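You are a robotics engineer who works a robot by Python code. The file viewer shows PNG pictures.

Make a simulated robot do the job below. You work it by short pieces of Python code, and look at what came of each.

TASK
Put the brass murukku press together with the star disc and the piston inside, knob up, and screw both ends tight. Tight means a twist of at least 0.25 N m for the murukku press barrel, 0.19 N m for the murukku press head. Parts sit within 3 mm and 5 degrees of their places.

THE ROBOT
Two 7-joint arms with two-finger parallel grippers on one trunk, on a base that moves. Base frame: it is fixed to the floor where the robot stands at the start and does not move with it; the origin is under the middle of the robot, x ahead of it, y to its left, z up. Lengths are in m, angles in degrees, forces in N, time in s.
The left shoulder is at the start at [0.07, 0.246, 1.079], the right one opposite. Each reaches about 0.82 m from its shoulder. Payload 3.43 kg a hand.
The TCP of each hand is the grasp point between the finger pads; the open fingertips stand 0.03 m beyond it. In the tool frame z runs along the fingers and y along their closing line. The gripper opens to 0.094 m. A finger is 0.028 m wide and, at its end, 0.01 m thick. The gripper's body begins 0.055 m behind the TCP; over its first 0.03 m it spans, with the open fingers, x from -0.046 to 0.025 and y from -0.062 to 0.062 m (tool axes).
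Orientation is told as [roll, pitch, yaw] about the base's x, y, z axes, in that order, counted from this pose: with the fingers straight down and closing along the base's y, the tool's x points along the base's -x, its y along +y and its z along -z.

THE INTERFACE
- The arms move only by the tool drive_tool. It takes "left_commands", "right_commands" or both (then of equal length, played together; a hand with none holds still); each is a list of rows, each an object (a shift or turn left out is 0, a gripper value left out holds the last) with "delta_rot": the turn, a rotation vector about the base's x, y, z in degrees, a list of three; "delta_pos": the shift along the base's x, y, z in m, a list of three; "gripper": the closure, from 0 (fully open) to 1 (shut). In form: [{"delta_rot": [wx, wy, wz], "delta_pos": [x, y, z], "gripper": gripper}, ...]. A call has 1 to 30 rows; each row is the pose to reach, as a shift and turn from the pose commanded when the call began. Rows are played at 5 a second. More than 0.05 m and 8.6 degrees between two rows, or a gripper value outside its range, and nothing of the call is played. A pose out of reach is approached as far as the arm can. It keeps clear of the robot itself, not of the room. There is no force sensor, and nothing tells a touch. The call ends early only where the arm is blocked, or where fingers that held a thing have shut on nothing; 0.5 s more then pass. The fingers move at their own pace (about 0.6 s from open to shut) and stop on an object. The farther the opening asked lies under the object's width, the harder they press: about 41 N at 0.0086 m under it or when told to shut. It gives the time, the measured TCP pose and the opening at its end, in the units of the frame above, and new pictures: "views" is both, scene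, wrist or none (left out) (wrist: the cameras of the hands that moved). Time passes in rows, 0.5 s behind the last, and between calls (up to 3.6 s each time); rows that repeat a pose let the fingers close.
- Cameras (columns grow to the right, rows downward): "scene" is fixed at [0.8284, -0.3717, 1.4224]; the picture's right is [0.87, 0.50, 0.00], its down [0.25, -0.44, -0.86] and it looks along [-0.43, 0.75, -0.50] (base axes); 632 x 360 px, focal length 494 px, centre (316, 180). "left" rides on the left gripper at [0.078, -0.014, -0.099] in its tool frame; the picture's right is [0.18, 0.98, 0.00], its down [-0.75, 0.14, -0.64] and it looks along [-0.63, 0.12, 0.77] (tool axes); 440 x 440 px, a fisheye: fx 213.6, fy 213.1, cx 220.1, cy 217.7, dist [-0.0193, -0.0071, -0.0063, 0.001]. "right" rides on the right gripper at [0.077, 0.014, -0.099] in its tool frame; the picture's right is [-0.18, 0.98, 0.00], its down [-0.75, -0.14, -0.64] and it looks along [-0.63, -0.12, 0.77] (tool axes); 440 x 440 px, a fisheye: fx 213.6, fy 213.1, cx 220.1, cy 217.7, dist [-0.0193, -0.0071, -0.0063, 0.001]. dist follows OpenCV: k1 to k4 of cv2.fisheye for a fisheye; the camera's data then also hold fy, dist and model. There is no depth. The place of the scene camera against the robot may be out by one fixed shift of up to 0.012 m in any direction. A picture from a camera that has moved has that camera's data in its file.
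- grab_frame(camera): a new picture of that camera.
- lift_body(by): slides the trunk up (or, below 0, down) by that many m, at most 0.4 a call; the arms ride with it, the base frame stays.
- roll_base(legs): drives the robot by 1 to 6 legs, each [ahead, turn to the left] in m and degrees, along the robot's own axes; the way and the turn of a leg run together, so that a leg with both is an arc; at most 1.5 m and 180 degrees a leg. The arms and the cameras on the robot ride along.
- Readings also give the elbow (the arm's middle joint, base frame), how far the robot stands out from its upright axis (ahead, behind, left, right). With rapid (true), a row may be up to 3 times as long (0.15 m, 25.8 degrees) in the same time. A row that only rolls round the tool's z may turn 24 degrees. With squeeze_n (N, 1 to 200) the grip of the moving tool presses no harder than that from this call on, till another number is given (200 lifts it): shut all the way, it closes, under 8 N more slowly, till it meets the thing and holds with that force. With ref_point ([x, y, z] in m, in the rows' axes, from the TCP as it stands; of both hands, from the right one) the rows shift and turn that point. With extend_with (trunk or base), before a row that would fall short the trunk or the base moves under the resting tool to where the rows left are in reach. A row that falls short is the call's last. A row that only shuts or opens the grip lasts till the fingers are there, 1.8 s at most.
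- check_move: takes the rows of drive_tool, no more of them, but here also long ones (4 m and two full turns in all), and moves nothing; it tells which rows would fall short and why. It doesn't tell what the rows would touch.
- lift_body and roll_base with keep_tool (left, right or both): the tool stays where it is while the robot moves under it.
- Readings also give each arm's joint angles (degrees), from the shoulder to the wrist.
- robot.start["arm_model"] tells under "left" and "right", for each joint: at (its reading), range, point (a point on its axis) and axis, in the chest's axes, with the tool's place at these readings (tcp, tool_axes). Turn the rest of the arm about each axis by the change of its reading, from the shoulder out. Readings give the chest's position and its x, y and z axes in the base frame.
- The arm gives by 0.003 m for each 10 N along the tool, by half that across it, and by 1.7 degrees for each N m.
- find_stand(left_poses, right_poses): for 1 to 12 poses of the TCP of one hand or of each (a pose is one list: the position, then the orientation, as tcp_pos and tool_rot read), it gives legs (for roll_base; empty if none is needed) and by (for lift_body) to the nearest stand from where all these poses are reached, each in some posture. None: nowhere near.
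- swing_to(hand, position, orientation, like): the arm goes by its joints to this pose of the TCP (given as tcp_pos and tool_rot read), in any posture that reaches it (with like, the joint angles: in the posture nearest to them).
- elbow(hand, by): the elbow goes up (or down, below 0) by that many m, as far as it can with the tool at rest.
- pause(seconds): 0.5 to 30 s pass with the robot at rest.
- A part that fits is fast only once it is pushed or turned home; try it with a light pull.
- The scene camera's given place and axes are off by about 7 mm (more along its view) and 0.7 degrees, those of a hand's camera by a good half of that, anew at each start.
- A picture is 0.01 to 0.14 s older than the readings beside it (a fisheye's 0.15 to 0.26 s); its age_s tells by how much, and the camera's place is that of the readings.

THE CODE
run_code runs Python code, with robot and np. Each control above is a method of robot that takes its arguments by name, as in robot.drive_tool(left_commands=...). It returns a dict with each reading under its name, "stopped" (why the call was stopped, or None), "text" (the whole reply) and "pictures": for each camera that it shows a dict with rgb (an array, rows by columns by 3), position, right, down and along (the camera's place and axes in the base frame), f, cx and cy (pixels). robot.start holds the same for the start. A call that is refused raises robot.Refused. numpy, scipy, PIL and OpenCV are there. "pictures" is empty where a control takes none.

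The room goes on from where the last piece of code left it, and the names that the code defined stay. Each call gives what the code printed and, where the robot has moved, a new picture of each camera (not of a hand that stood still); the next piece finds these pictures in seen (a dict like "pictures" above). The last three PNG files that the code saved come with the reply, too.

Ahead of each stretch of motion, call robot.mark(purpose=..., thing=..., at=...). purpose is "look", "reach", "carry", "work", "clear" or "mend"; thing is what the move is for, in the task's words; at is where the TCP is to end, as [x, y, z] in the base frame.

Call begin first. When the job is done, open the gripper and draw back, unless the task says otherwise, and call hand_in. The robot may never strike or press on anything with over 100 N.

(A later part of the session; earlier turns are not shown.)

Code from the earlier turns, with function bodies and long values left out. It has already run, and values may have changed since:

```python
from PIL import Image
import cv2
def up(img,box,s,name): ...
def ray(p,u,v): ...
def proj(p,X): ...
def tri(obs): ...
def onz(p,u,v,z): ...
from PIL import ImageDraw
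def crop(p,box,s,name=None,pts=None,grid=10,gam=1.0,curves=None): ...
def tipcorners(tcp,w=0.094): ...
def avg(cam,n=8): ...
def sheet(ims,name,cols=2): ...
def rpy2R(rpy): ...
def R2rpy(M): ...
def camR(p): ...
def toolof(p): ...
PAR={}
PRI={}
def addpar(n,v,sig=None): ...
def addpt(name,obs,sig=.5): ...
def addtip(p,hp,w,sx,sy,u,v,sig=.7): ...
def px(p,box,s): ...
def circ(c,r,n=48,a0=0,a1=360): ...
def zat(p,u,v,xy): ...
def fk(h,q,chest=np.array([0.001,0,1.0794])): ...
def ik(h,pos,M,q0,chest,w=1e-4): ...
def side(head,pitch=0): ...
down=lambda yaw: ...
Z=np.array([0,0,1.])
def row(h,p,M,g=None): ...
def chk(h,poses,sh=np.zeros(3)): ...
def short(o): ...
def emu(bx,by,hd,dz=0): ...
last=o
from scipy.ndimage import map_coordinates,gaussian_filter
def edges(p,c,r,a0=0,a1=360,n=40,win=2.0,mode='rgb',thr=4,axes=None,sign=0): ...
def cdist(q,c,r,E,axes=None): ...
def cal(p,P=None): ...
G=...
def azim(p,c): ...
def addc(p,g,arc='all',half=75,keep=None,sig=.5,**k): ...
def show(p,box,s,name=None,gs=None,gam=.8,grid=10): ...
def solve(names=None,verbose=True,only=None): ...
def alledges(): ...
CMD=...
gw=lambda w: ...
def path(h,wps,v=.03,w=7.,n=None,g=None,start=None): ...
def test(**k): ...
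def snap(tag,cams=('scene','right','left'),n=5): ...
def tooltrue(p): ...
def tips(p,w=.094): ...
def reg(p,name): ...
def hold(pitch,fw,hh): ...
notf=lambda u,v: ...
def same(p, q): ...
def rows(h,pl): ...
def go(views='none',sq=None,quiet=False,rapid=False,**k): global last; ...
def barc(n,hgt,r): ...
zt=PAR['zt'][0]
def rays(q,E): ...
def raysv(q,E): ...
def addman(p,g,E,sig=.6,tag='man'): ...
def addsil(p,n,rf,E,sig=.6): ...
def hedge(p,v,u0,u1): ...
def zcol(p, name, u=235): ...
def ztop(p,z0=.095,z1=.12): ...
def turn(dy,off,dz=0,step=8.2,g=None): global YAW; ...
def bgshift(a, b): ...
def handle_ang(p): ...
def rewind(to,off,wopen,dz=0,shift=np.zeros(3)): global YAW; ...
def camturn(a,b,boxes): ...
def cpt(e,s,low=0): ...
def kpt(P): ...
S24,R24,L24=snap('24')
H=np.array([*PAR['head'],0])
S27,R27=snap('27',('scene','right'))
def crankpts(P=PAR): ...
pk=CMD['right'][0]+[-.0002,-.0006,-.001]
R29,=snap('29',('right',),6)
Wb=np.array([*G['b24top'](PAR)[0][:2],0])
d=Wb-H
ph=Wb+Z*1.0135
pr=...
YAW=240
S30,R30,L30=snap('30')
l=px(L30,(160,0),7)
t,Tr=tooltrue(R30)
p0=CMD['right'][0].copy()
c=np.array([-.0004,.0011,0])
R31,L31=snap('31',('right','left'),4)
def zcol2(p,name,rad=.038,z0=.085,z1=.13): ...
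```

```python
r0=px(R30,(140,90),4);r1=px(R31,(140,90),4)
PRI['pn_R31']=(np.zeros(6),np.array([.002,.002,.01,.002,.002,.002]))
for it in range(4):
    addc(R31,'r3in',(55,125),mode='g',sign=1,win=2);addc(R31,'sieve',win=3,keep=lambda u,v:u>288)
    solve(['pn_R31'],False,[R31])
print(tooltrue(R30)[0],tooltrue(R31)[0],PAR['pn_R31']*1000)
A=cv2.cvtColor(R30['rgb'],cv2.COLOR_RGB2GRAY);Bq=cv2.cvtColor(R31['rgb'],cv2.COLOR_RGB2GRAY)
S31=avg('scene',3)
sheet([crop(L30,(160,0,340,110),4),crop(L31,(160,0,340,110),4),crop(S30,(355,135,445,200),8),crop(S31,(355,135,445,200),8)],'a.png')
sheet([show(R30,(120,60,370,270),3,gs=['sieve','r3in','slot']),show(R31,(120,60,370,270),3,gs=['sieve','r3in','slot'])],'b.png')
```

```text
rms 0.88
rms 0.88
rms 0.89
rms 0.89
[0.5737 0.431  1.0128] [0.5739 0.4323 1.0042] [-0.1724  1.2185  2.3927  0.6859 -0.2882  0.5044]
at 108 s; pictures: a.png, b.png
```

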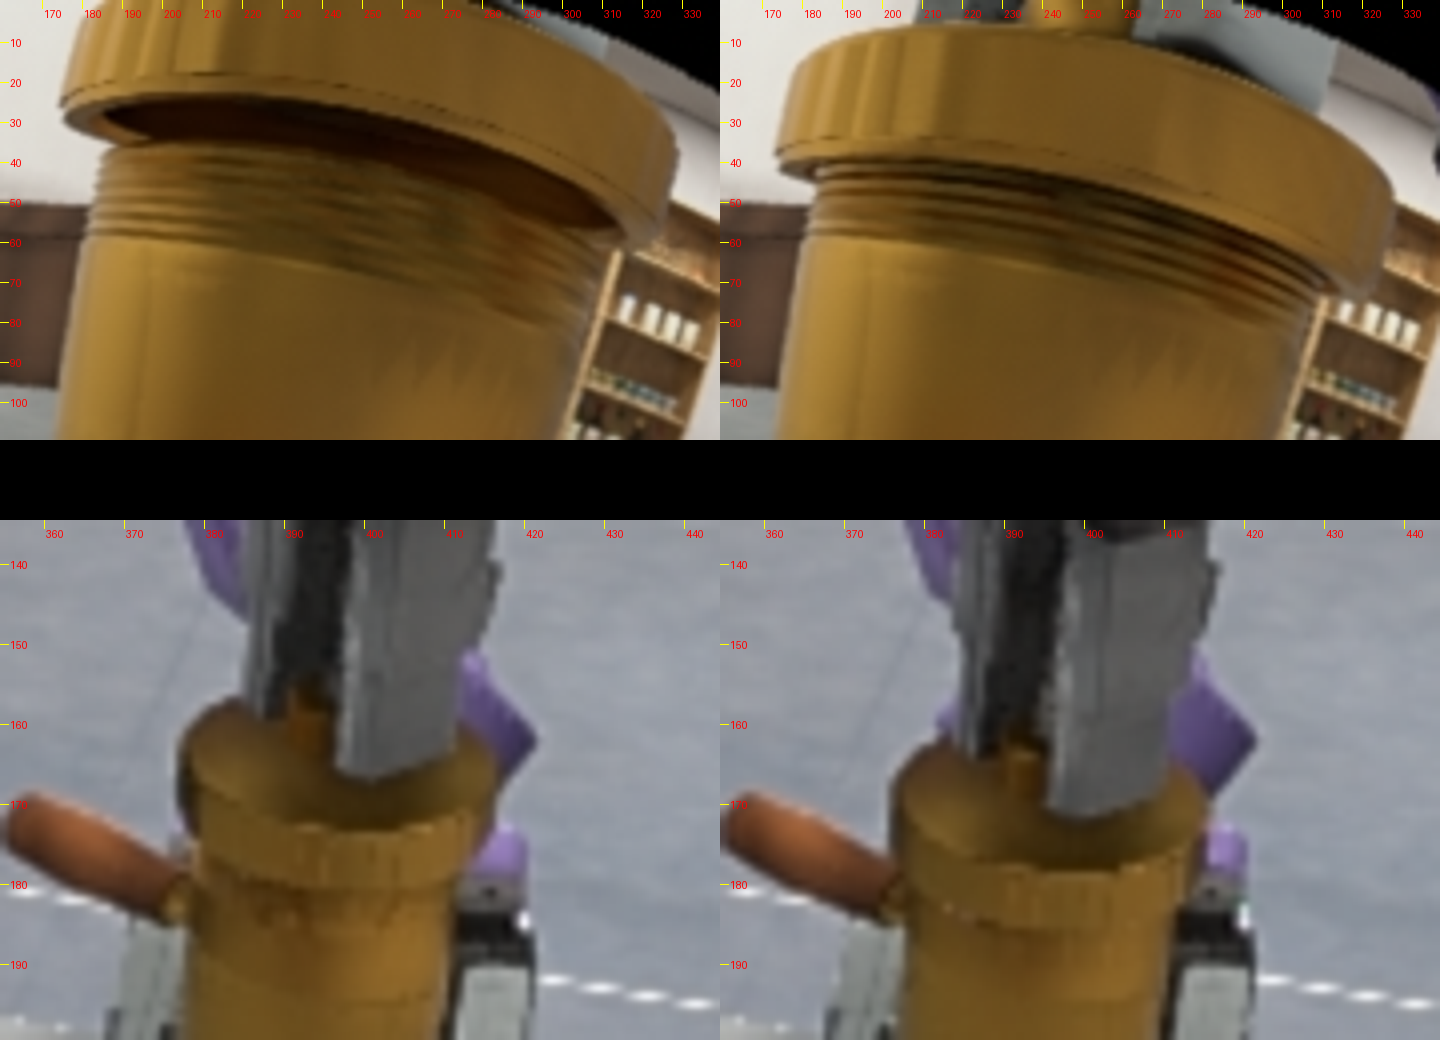

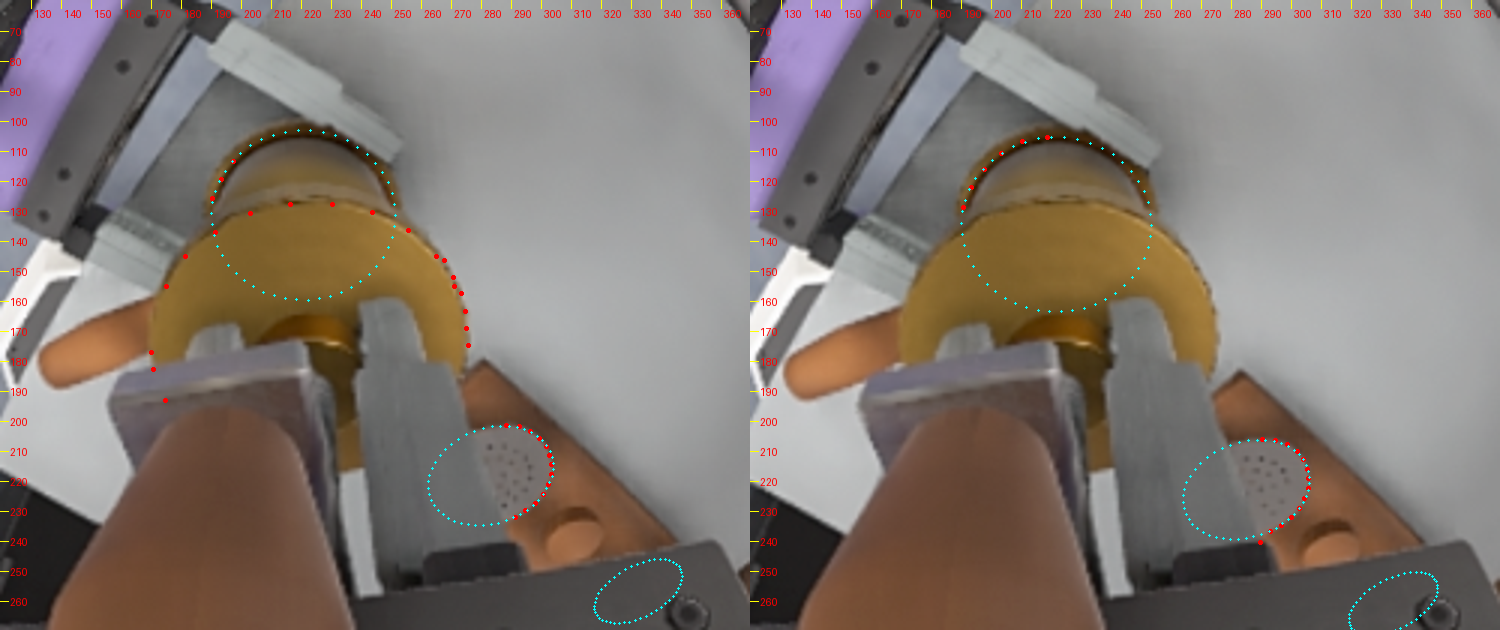

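```python
L32=avg('left',3);reg(L32,'L32');same(L32,L24);R32=avg('right',3);S32=avg('scene',3)
print([p['age_s'] for p in(L30,L31,L32,R30,R31,R32,S30,S31,S32)])
sheet([crop(L31,(160,0,340,110),4),crop(L32,(160,0,340,110),4),crop(S31,(355,135,445,200),8),crop(S32,(355,135,445,200),8)],'a.png')
cs=lambda dz:[circ(PAR['h30'][:3]+[0,0,dz+h],.0376) for h in(0.001,.0164)]
sheet([crop(S30,(365,145,430,200),11,curves=[proj(cal(S30),c) for c in cs(0)]),crop(S32,(365,145,430,200),11,curves=[proj(cal(S30),c) for c in cs(-.007)])],'b.png')
```

```text
[0.254, 0.235, 0.235, 0.208, 0.222, 0.222, 0.093, 0.073, 0.073]
at 108 s; pictures: a.png, b.png
```

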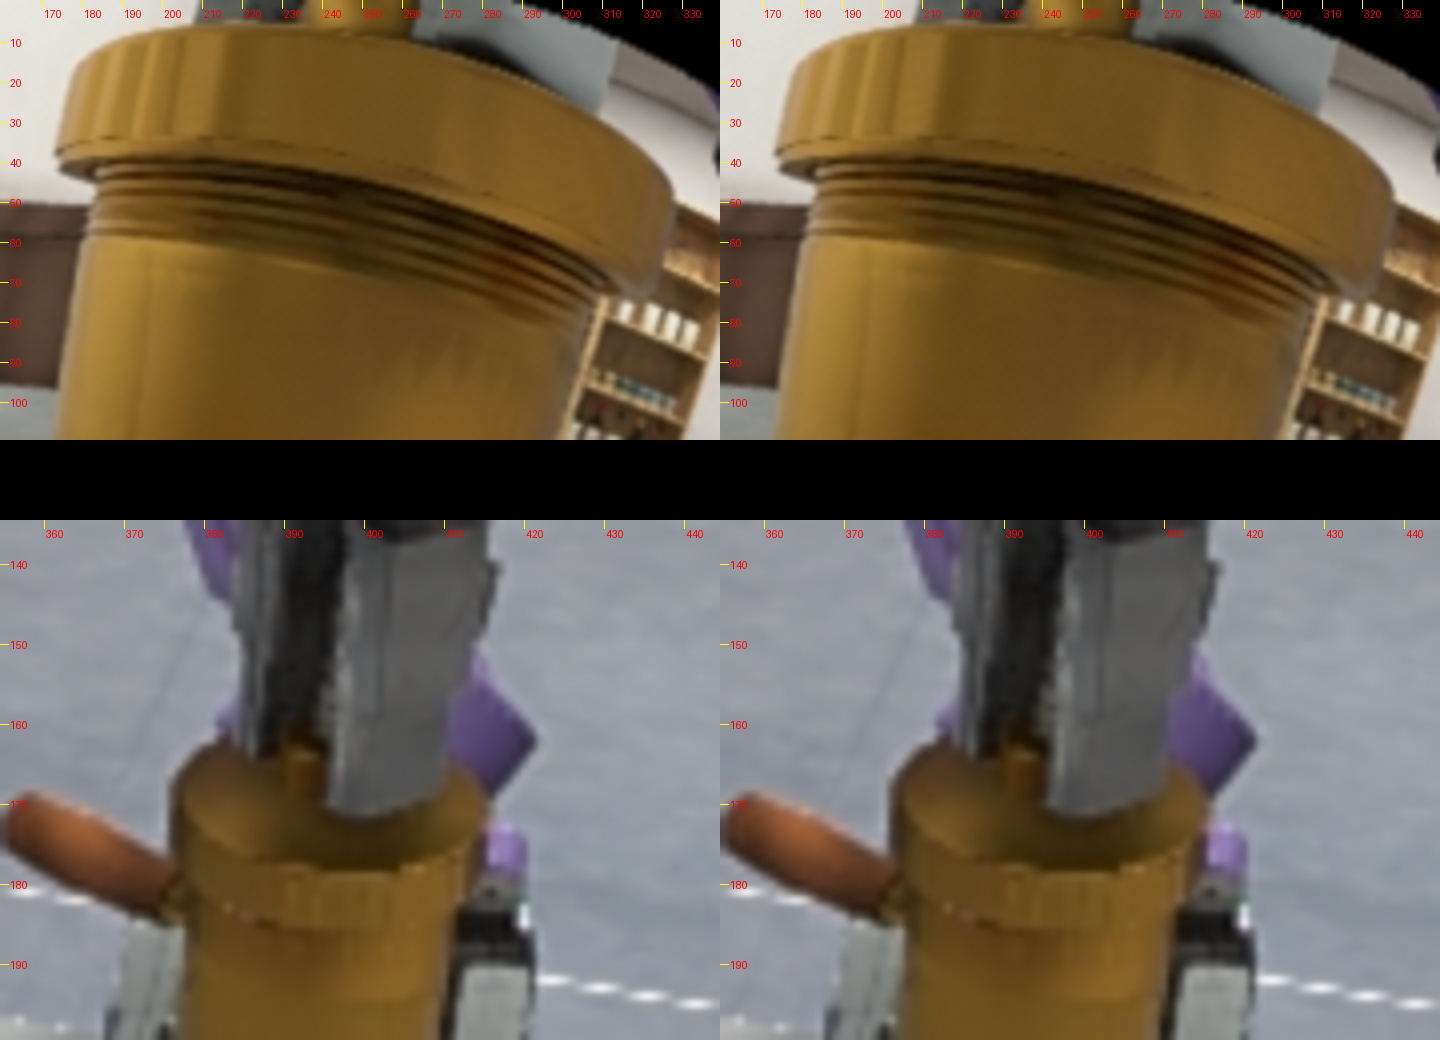

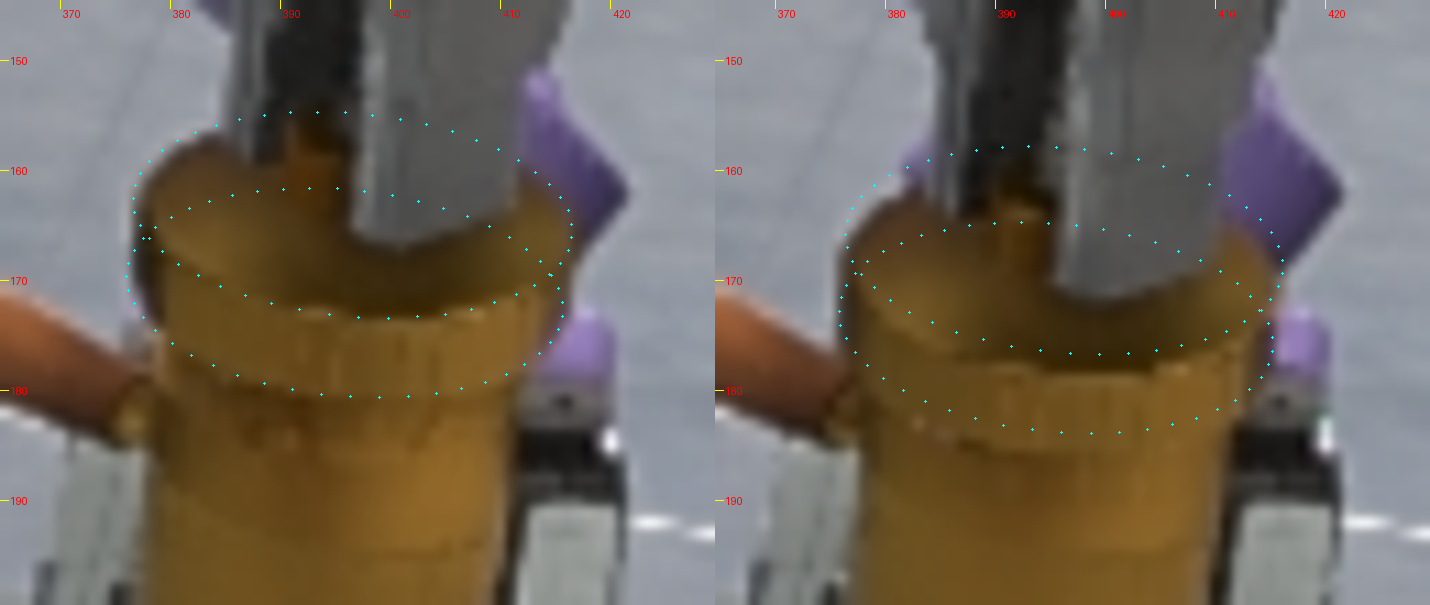

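```python
robot.mark(purpose='work',thing='murukku press head',at=[float(x) for x in CMD['right'][0]-Z*.005])
go(right=turn(-160,(0,0),-.0012,step=10))
S33,R33,L33=snap('33',n=3);same(L33,L24)
sheet([zcol2(L31,'31'),zcol2(L33,'33')],'a.png');sheet([crop(R31,(130,110,300,360),3,grid=0),crop(R33,(130,110,300,360),3,grid=0)],'b.png')
```

```text
right t 111.4 [0.5728, 0.4314, 1.0013] [0.1, 0.2, 80.1] err mm [-0.1 -1.1  2.5] deg [-0.18  0.13  0.1 ] w 0.0251 q [112.3, -8.4, 74.6, 52.2, -26.1, -109.3, 20.2] chest z 1.0794
right cam-tool [0.5724 0.4309 1.0018] err mm [-0.4 -1.6  3. ] deg [-0.2   0.15  0.06]
left cam-tool [0.5681 0.4519 0.8705] err mm [ 0.7 -1.4  0.7] deg [ 0.02  0.41 -0.08]
at 111 s; pictures: scene, right, left, a.png, b.png
```

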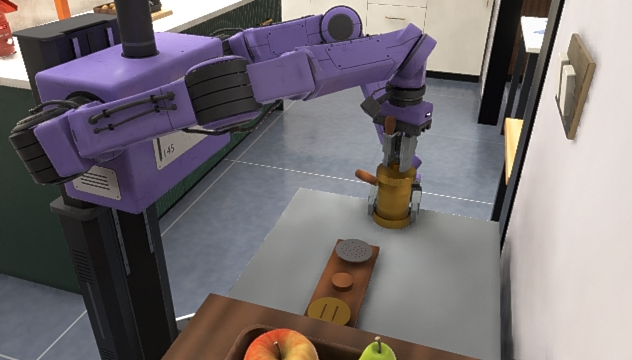

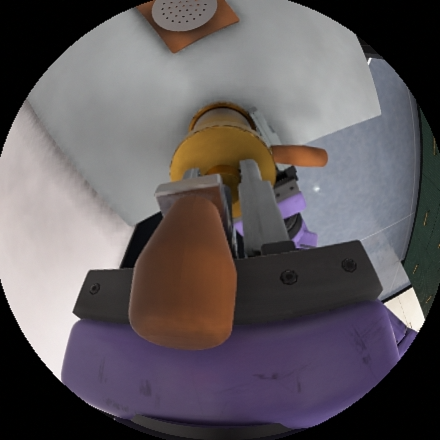

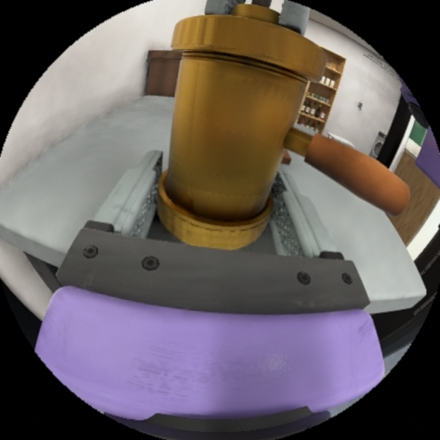

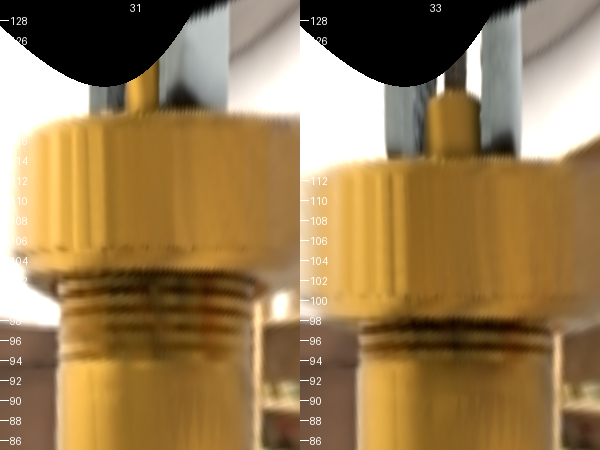

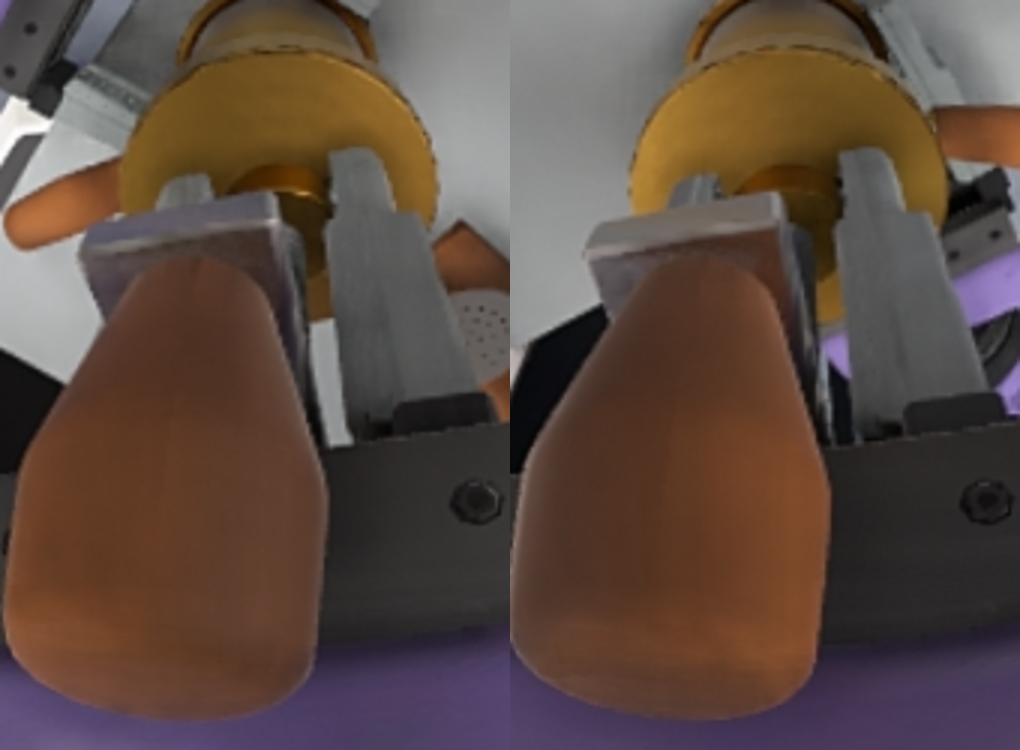

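```python
p0=CMD['right'][0].copy()
for e in(-80,-85,-90,-95):
    ps=[(p0,down(0)),(p0,down(e)),(p0+Z*.089,down(e)),(p0+Z*.089,down(e+120)),(p0+Z*.089,down(e+240)),(p0+Z*.089,down(e+360)),(p0,down(e+360))]
    print(e,test(right=[(p,M,None) for p,M in ps]))
print([l for l in last['text'].split('\n') if 'allow' in l])
```

```text
-80 every row is in reach
-85 right hand would fall short: row 3 (row 3: the arm would meet the robot's body; short by 0.024 m and 0.0 degrees; another posture of the arm reaches the last pose; with extend_with the robot looks for a place from which the rows are in reach)
-90 right hand would fall short: row 3, 4 (row 3: the arm would meet the robot's body; short by 0.068 m and 0.0 degrees; another posture of the arm reaches the last pose; with extend_with the robot looks for a place from which the rows are in reach)
-95 right hand would fall short: row 2, 3, 4 (row 2: the arm would meet the robot's body; short by 0.0 m and 3.0 degrees; another posture of the arm reaches the last pose; with extend_with the robot looks for a place from which the rows are in reach)
["right joints allow a turn about the tool's z of: [160.0, -220.0]"]
at 111 s; pictures: scene
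```

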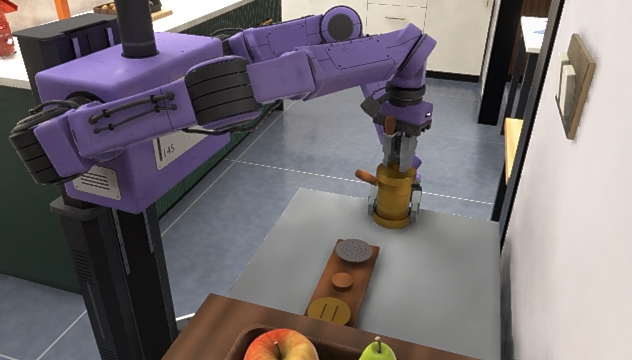

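```python
go(right=turn(-160,(0,0),-.0004,step=13))
R34,L34=snap('34',('right','left'),3);same(L34,L24)
def overcrank():
    global YAW
    p0=CMD['right'][0].copy();y0=YAW
    up=[(p0,down(y0),gw(.03))]+path('right',[(p0+Z*.091,down(y0+3))],v=.022)
    st=[8]+[20]*14+[17,14,12,10,9,7];ys=y0+3+np.cumsum(st)*(357/sum(st))
    YAW=y0+360
    return up+[(p0+Z*.091,down(y0+3),None)]+[(p0+Z*.091,down(y),None) for y in ys]
pg2=CMD['right'][0].copy()
pl=overcrank();tx=test(right=pl);print(len(pl),tx);assert tx.startswith('every')
go(right=pl);print(last['right_elbow'])
S35,R35,L35=snap('35',n=3);same(L35,L24)
sheet([zcol2(L33,'33'),zcol2(L34,'34'),zcol2(L35,'35')],'a.png',3);sheet([crop(R27,(150,80,300,230),4),crop(R35,(150,80,300,230),4)],'b.png')
```

```text
right t 114.8 [0.5732, 0.4331, 0.9992] [0.1, 0.2, -80.0] err mm [0.3 0.6 0.8] deg [ 0.21 -0.06 -0.  ] w 0.0251 q [129.2, -18.0, 42.2, 53.1, 5.4, -93.3, 160.8] chest z 1.0784
right cam-tool [0.5749 0.4328 1.0009] err mm [2.  0.3 2.5] deg [ 0.21 -0.03 -0.11]
left cam-tool [0.5682 0.4519 0.8704] err mm [ 0.8 -1.3  0.7] deg [ 0.11  0.25 -0.14]
28 every row is in reach
right t 121.0 [0.5739, 0.4322, 1.0894] [-0.2, 0.0, -80.0] err mm [ 1.  -0.3 -0. ] deg [-0.03  0.2   0.  ] w 0.0298 q [105.2, -14.7, 109.8, 38.0, -35.3, -145.0, -160.1] chest z 1.0792
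[0.401, 0.17, 1.1593]
right cam-tool [0.5751 0.4311 1.0909] err mm [ 2.2 -1.3  1.5] deg [-0.02  0.19  0.14]
left cam-tool [0.5681 0.452  0.8704] err mm [ 0.7 -1.3  0.6] deg [ 0.06  0.3  -0.07]
at 121 s; pictures: scene, right, left, a.png, b.png
```

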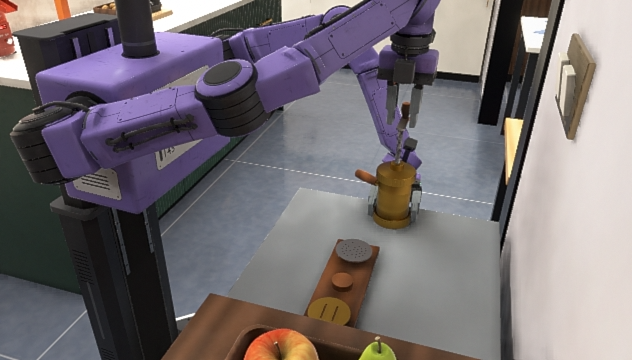

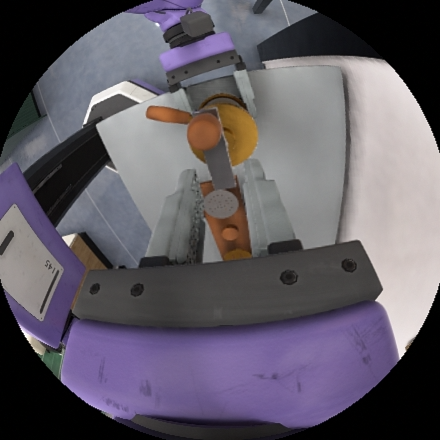

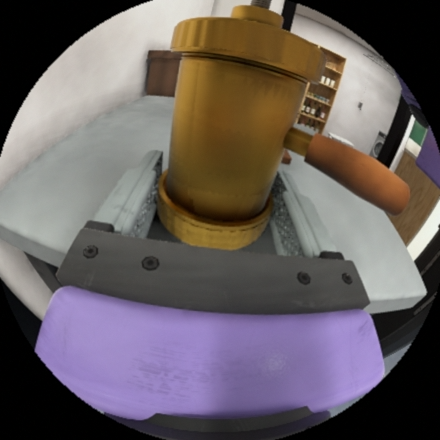

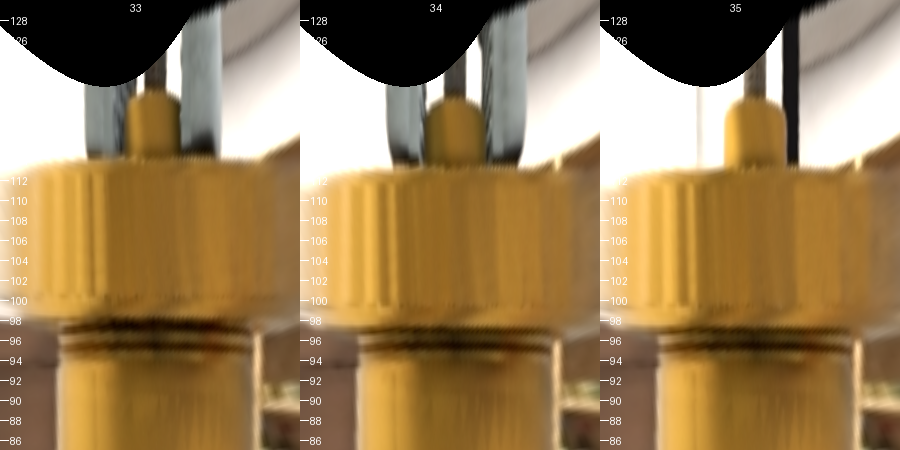

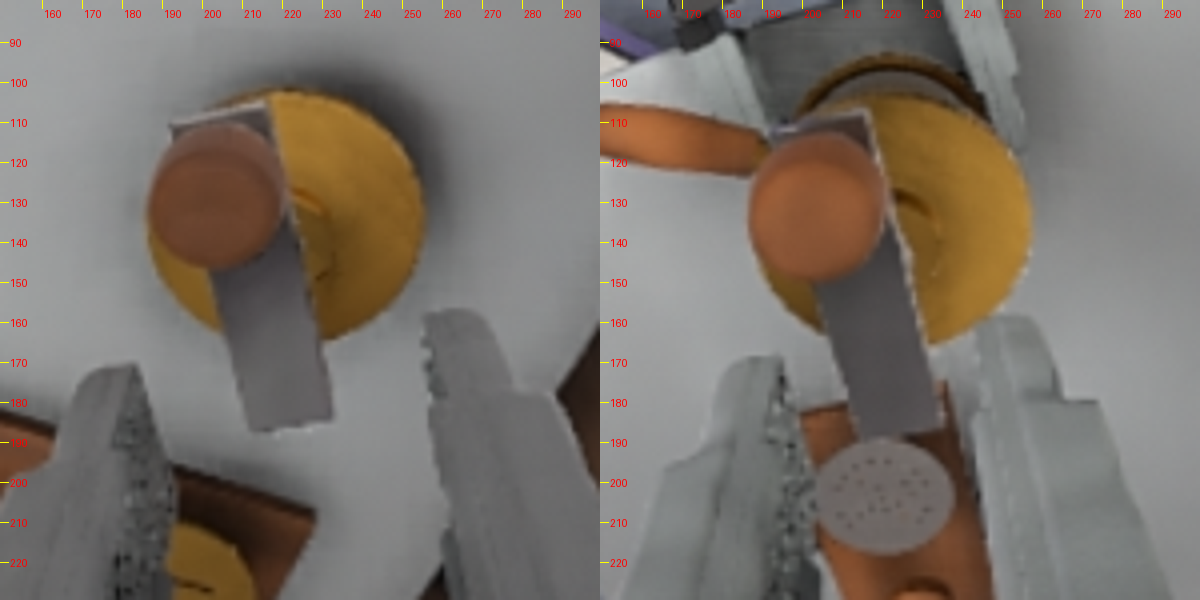

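```python
def regrip():
    pt=CMD['right'][0]-Z*.0903
    pl=path('right',[(pt,down(YAW))],v=.018,g=gw(.036))+[(pt,down(YAW),None),(pt,down(YAW),1.0)]
    tx=test(right=pl);assert tx.startswith('every'),tx
    go(right=pl,sq=40);assert .023<last['right_width']<.027
regrip()
R36,=snap('36',('right',),2)
go(right=turn(-190,(0,0),-.001,step=13))
R37,L37=snap('37',('right','left'),3);same(L37,L24)
print(camturn(L35,L37,[(305,105,332,116),(355,98,366,112),(385,90,420,150)]))
sheet([zcol2(L35,'35'),zcol2(L37,'37')],'a.png');sheet([crop(R36,(110,110,300,360),3,grid=0),crop(R37,(110,110,300,360),3,grid=0)],'b.png')
```

```text
right t 123.2 [0.574, 0.4316, 1.0002] [0.1, 0.0, -79.9] err mm [ 1.1 -0.9  1.1] deg [ 0.02 -0.1   0.1 ] w 0.0249 q [92.5, -8.6, 108.8, 53.0, -49.2, -134.8, -161.8] chest z 1.0793
right cam-tool [0.5731 0.4316 1.0001] err mm [ 0.3 -0.8  1. ] deg [0.04 0.02 0.14]
right t 126.8 [0.5735, 0.4324, 0.9988] [-0.1, -0.1, 90.2] err mm [ 0.6 -0.1  0.7] deg [ 0.1 -0.1  0.2] w 0.0249 q [115.1, -8.5, 69.8, 53.7, -22.9, -105.0, 7.2] chest z 1.0794
right cam-tool [0.5722 0.4319 0.9986] err mm [-0.7 -0.6  0.5] deg [ 0.24 -0.18  0.23]
left cam-tool [0.568  0.4519 0.8705] err mm [ 0.6 -1.4  0.7] deg [ 0.1   0.13 -0.13]
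[-0.04 -0.03 -0.01]
at 127 s; pictures: scene, right, left, a.png, b.png
```

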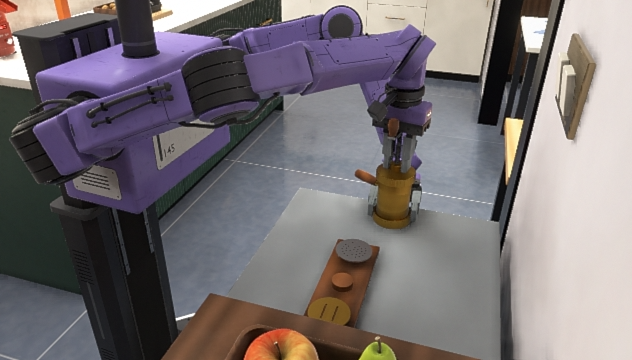

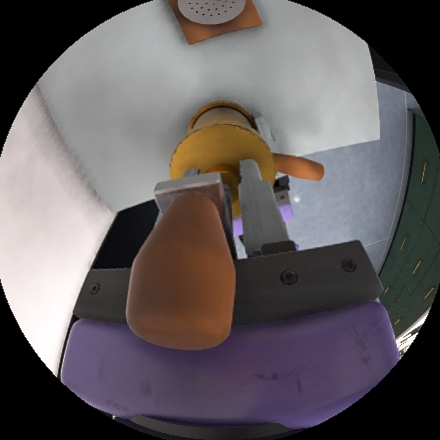

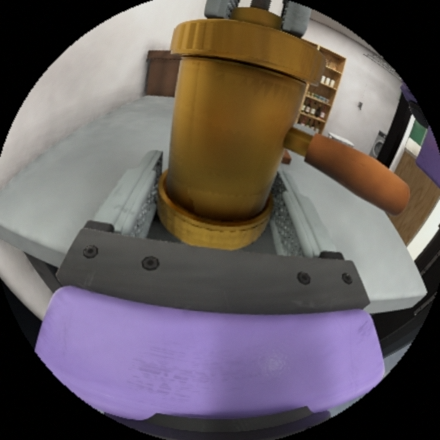

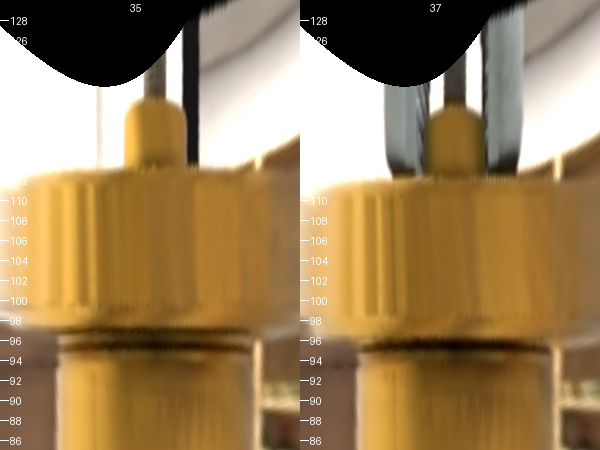

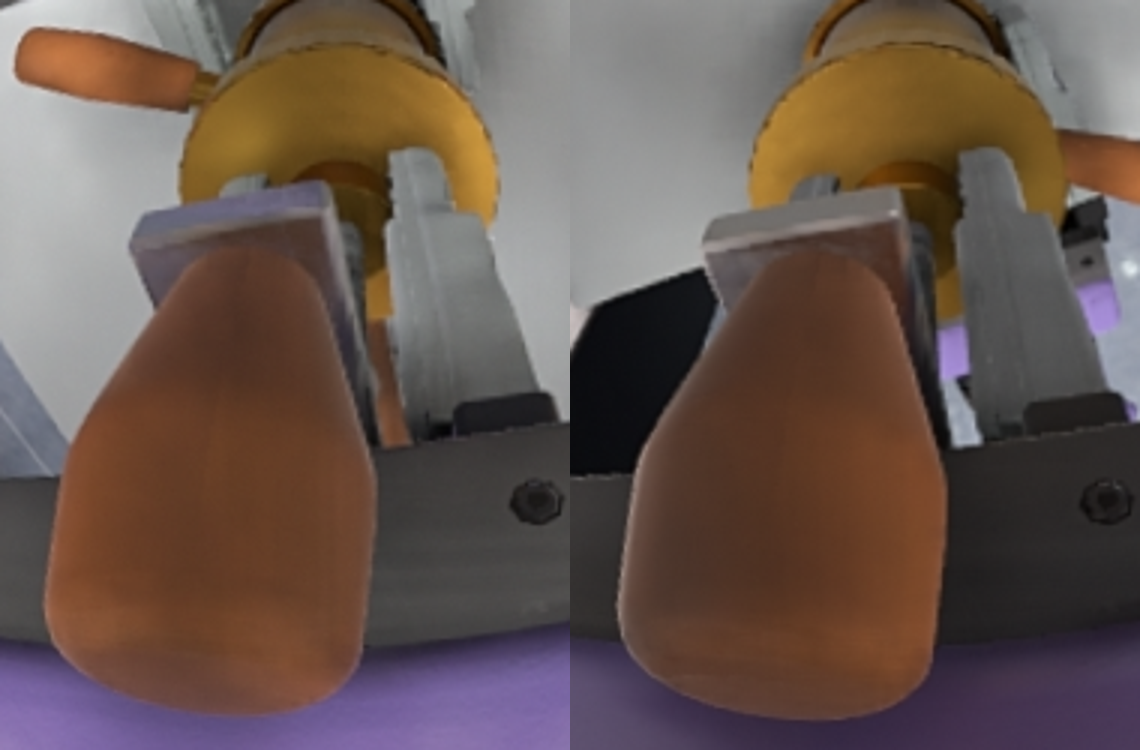

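```python
BX=[(305,105,332,116),(355,98,366,112),(385,90,420,150),(330,135,355,152)]
def crank_u(p):
    # right-hand end of the crank's tip in the right picture: it moves left as the boss slips
    return round(hedge(p,300,205,250)[0],1)
def step_turn(a,tag,step=10):
    go(right=turn(-a,(0,0),-.002*a/360,step=step))
    Rr,Ll=snap(tag,('right','left'),2);same(Ll,L24);tw=camturn(L35,Ll,BX)
    print('yaw',YAW,'left twist',tw,'crank',crank_u(Rr));return Rr,Ll,tw[1]
print(crank_u(R36),crank_u(R37))
R38,L38,tw=step_turn(65,'38')
if tw>-.2 and abs(crank_u(R38)-crank_u(R37))<4:R38,L38,tw=step_turn(105,'39')
sheet([zcol2(L37,'37'),zcol2(L38,'38')],'a.png')
```

```text
233.5 233.5
right t 128.8 [0.5739, 0.4325, 0.9984] [0.1, -0.1, 24.9] err mm [1.  0.  0.7] deg [ 0.13 -0.05 -0.1 ] w 0.0249 q [122.1, -12.3, 56.7, 53.1, -10.5, -98.6, 64.7] chest z 1.0789
right cam-tool [0.5729 0.432  0.9985] err mm [ 0.  -0.4  0.8] deg [ 0.06 -0.15 -0.04]
left cam-tool [0.5681 0.4518 0.8705] err mm [ 0.7 -1.4  0.7] deg [ 0.04  0.28 -0.15]
yaw 25 left twist [-0.09 -0.08 -0.07] crank 233.5
right t 131.6 [0.5734, 0.4319, 0.998] [0.0, 0.0, -79.9] err mm [ 0.5 -0.6  0.8] deg [0.  0.  0.1] w 0.0249 q [128.7, -18.1, 42.4, 52.9, 4.9, -93.4, 160.8] chest z 1.0799
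right cam-tool [0.5746 0.4324 0.9983] err mm [ 1.7 -0.   1.2] deg [-0.02  0.02  0.09]
left cam-tool [0.5683 0.4519 0.8705] err mm [ 0.9 -1.4  0.7] deg [ 0.07  0.28 -0.1 ]
yaw -80 left twist [-0.04 -0.03 -0.02] crank 232.5
at 132 s; pictures: scene, right, left, a.png
```

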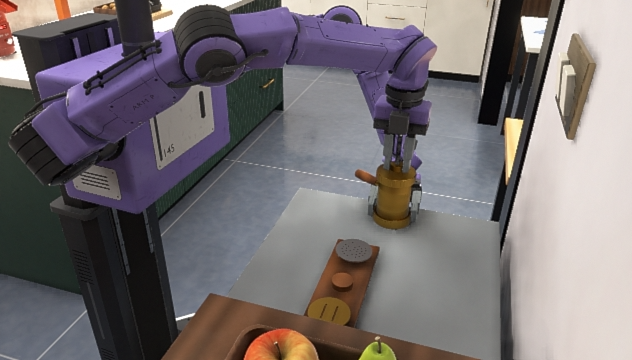

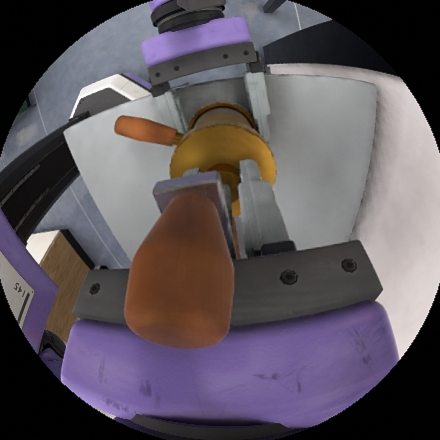

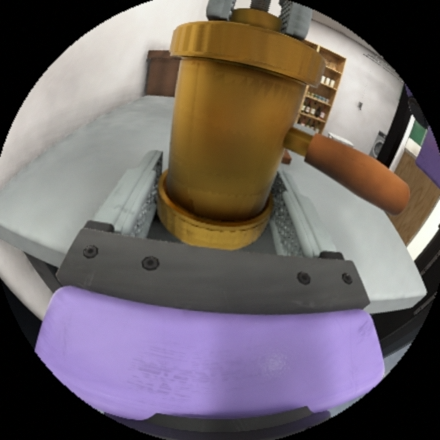

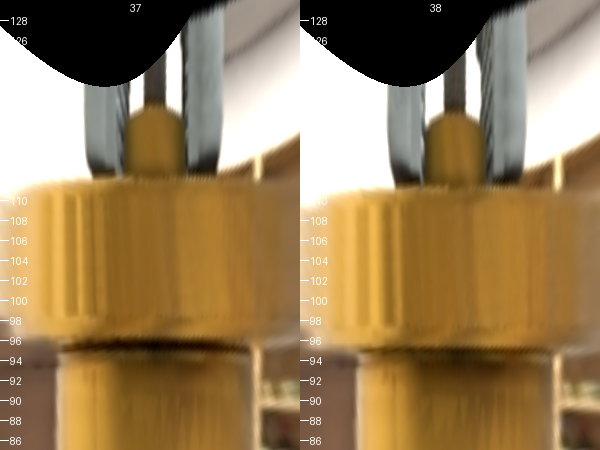

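```python
pl=overcrank();tx=test(right=pl);assert tx.startswith('every'),tx
go(right=pl)
R40,=snap('40',('right',),2)
sheet([crop(R35,(150,80,300,230),4),crop(R40,(150,80,300,230),4)],'b.png')
du=hedge(R40,135,180,192)[0]-hedge(R35,135,180,192)[0];print('knob shift',du);assert abs(du)<4
regrip()
R41,L41,tw=step_turn(65,'41')
sheet([zcol2(L38,'39'),zcol2(L41,'41')],'a.png')
```

```text
right t 138.3 [0.5733, 0.4342, 1.0884] [-0.2, -0.1, -80.1] err mm [0.4 1.7 0.2] deg [-0.13  0.18 -0.1 ] w 0.0299 q [105.3, -14.3, 108.6, 38.6, -35.0, -143.8, -160.6] chest z 1.08
right cam-tool [0.5736 0.4316 1.0888] err mm [ 0.7 -0.8  0.6] deg [ 0.01  0.23 -0.05]
knob shift 1.340707930491618
right t 140.5 [0.5725, 0.4326, 0.9983] [-0.2, -0.1, -80.0] err mm [-0.4  0.1  0.4] deg [-0.13  0.18 -0.  ] w 0.0249 q [92.3, -8.8, 109.2, 52.7, -49.1, -135.2, -161.5] chest z 1.078
right t 142.5 [0.5729, 0.4324, 0.9979] [-0.3, -0.2, -145.0] err mm [ 0.  -0.1  0.4] deg [ 0.13  0.34 -0.  ] w 0.0249 q [99.4, -7.0, 96.3, 52.9, -42.2, -123.8, -103.5] chest z 1.08
right cam-tool [0.5752 0.4324 0.9972] err mm [ 2.3 -0.  -0.2] deg [ 0.2   0.21 -0.05]
left cam-tool [0.568  0.4518 0.8704] err mm [ 0.6 -1.4  0.6] deg [ 0.05  0.37 -0.12]
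yaw 215 left twist [-0.05 -0.05 -0.04] crank 229.5
at 143 s; pictures: scene, right, left, b.png, a.png
```

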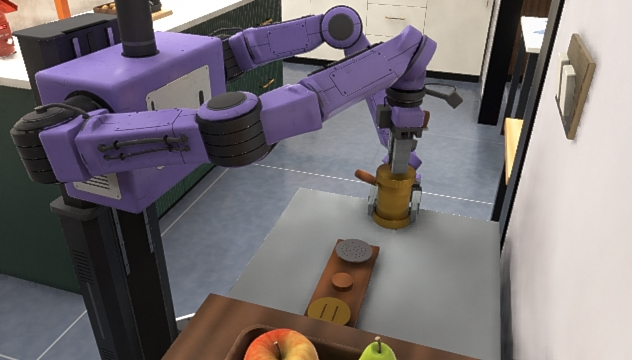

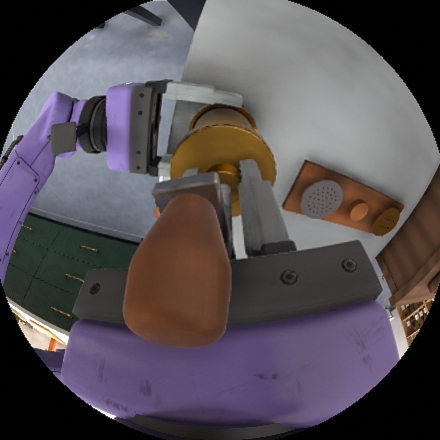

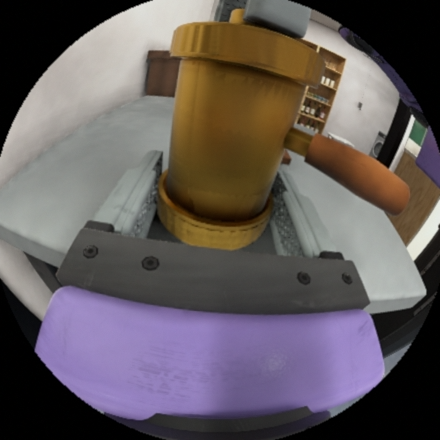

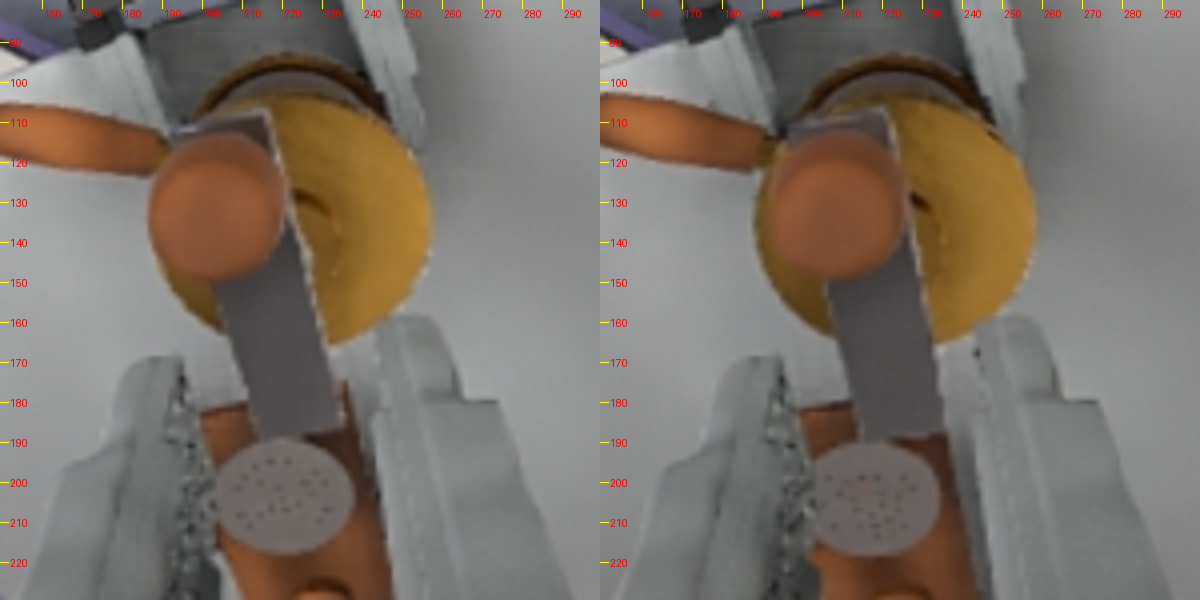

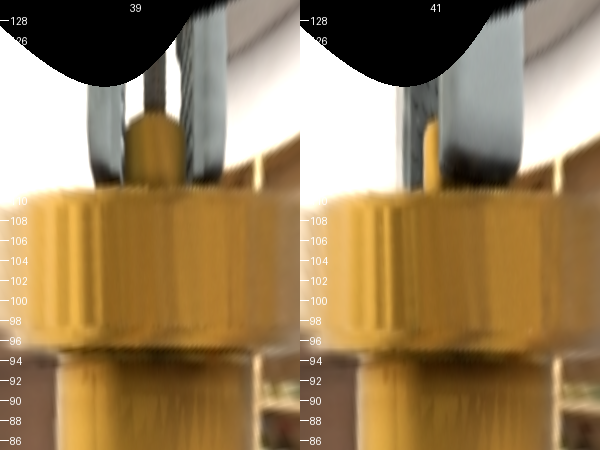

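```python
c0=crank_u(R41)
for i,a in enumerate((80,60)):
    R42,L42,tw=step_turn(a,'42%d'%i,step=9)
    if tw<-.2 or abs(crank_u(R42)-c0)>4:break
sheet([zcol2(L41,'41'),zcol2(L42,'42')],'a.png')
```

```text
right t 144.9 [0.5729, 0.4313, 0.9975] [-0.3, 0.0, 134.9] err mm [ 0.  -1.2  0.5] deg [ 0.21 -0.21 -0.1 ] w 0.0249 q [109.4, -7.0, 79.5, 53.9, -31.2, -111.0, -32.1] chest z 1.0795
right cam-tool [0.5726 0.4307 0.9976] err mm [-0.3 -1.7  0.6] deg [ 0.2  -0.37 -0.  ]
left cam-tool [0.5681 0.4518 0.8705] err mm [ 0.6 -1.4  0.7] deg [ 0.13  0.24 -0.14]
yaw 135 left twist [-0.05 -0.03 -0.03] crank 229.5
right t 146.9 [0.573, 0.4314, 0.9971] [-0.1, 0.1, 75.6] err mm [ 0.1 -1.1  0.4] deg [-0.12 -0.07  0.6 ] w 0.0249 q [115.8, -9.2, 68.0, 53.3, -21.5, -104.3, 20.8] chest z 1.0799
right cam-tool [0.5724 0.4317 0.9983] err mm [-0.4 -0.8  1.6] deg [-0.02 -0.11  0.64]
left cam-tool [0.5677 0.4513 0.8697] err mm [ 0.3 -1.9 -0.1] deg [ 0.03  0.29 -0.41]
yaw 75 left twist [-0.13 -0.13 -0.11] crank 230.9
at 147 s; pictures: scene, right, a.png
```

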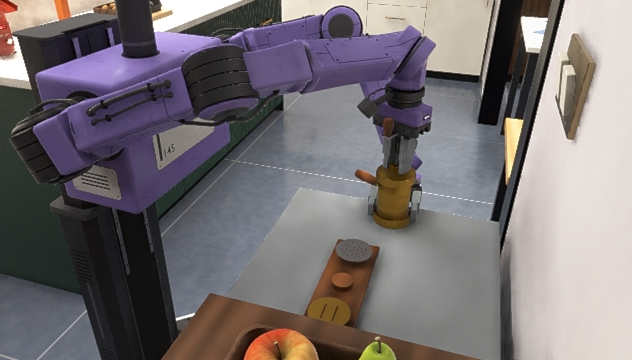

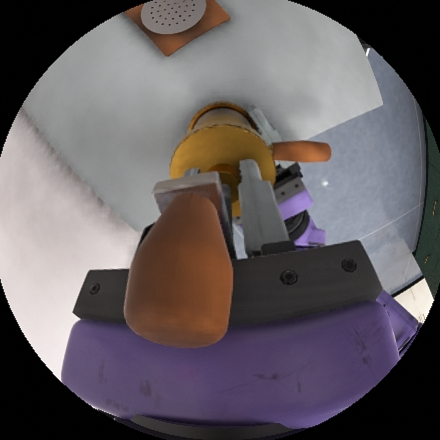

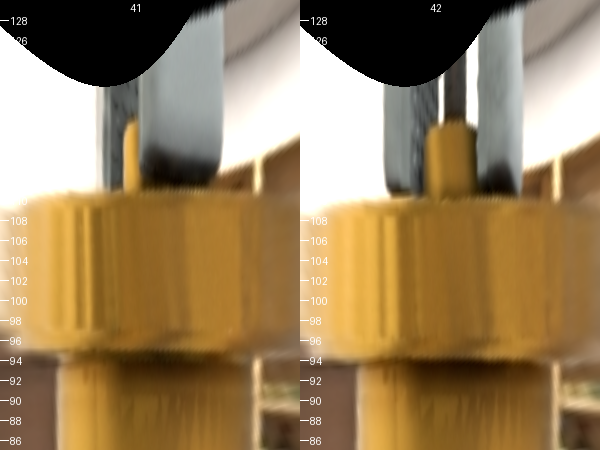

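```python
def tighten(a,tag):
    pl=turn(-a,(0,0),0,step=2.5);go(right=pl+[pl[-1]])
    Rr,Ll=snap(tag,('right','left'),3);same(Ll,L24);tw=camturn(L35,Ll,BX)
    print('yaw',YAW,'left twist',tw,'crank',crank_u(Rr),'handle',camturn(L35,Ll,[(385,165,420,222)]));return Rr,Ll,tw[1]
R43,L43,tw=tighten(8,'43')
```

```text
right t 148.2 [0.5732, 0.4316, 0.997] [-0.1, 0.2, 67.3] err mm [ 0.3 -0.9  0.3] deg [-0.22 -0.01  0.3 ] w 0.0249 q [116.8, -9.8, 65.9, 52.9, -19.4, -103.5, 27.8] chest z 1.08
right cam-tool [0.573  0.4316 0.9977] err mm [ 0.1 -0.8  1. ] deg [-0.12  0.1   0.47]
left cam-tool [0.5678 0.4514 0.8697] err mm [ 0.4 -1.8 -0.1] deg [ 0.03  0.28 -0.44]
yaw 67 left twist [-0.34 -0.33 -0.32] crank 222.2 handle [-0.36 -0.35 -0.35]
at 148 s; pictures: scene, right
```

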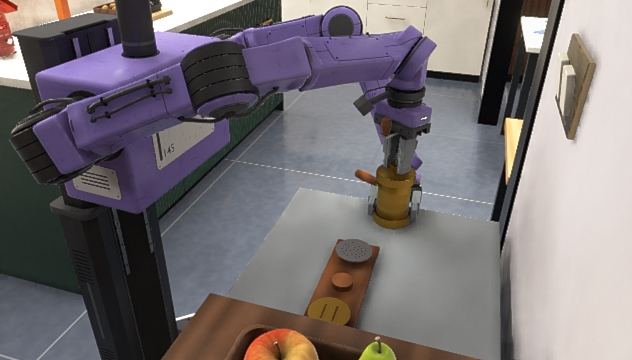

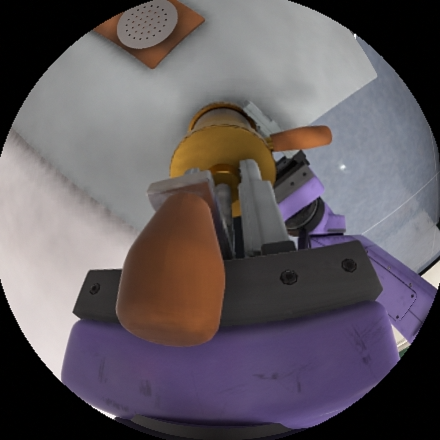

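```python
R44,L44,tw=tighten(8,'44')
sheet([crop(R43,(90,110,300,360),3,grid=0),crop(R44,(90,110,300,360),3,grid=0)],'b.png')
```

```text
right t 149.5 [0.5734, 0.4318, 0.9971] [0.1, 0.0, 59.6] err mm [ 0.5 -0.7  0.4] deg [0.05 0.09 0.6 ] w 0.0247 q [117.9, -10.2, 64.0, 53.0, -17.7, -102.1, 34.3] chest z 1.0799
right cam-tool [0.5724 0.4317 0.9973] err mm [-0.4 -0.8  0.6] deg [0.1  0.12 0.69]
left cam-tool [0.5678 0.4514 0.8697] err mm [ 0.4 -1.8 -0.1] deg [ 0.04  0.29 -0.48]
yaw 59 left twist [-0.36 -0.35 -0.34] crank 237.5 handle [-0.38 -0.37 -0.37]
at 150 s; pictures: scene, right, b.png
```

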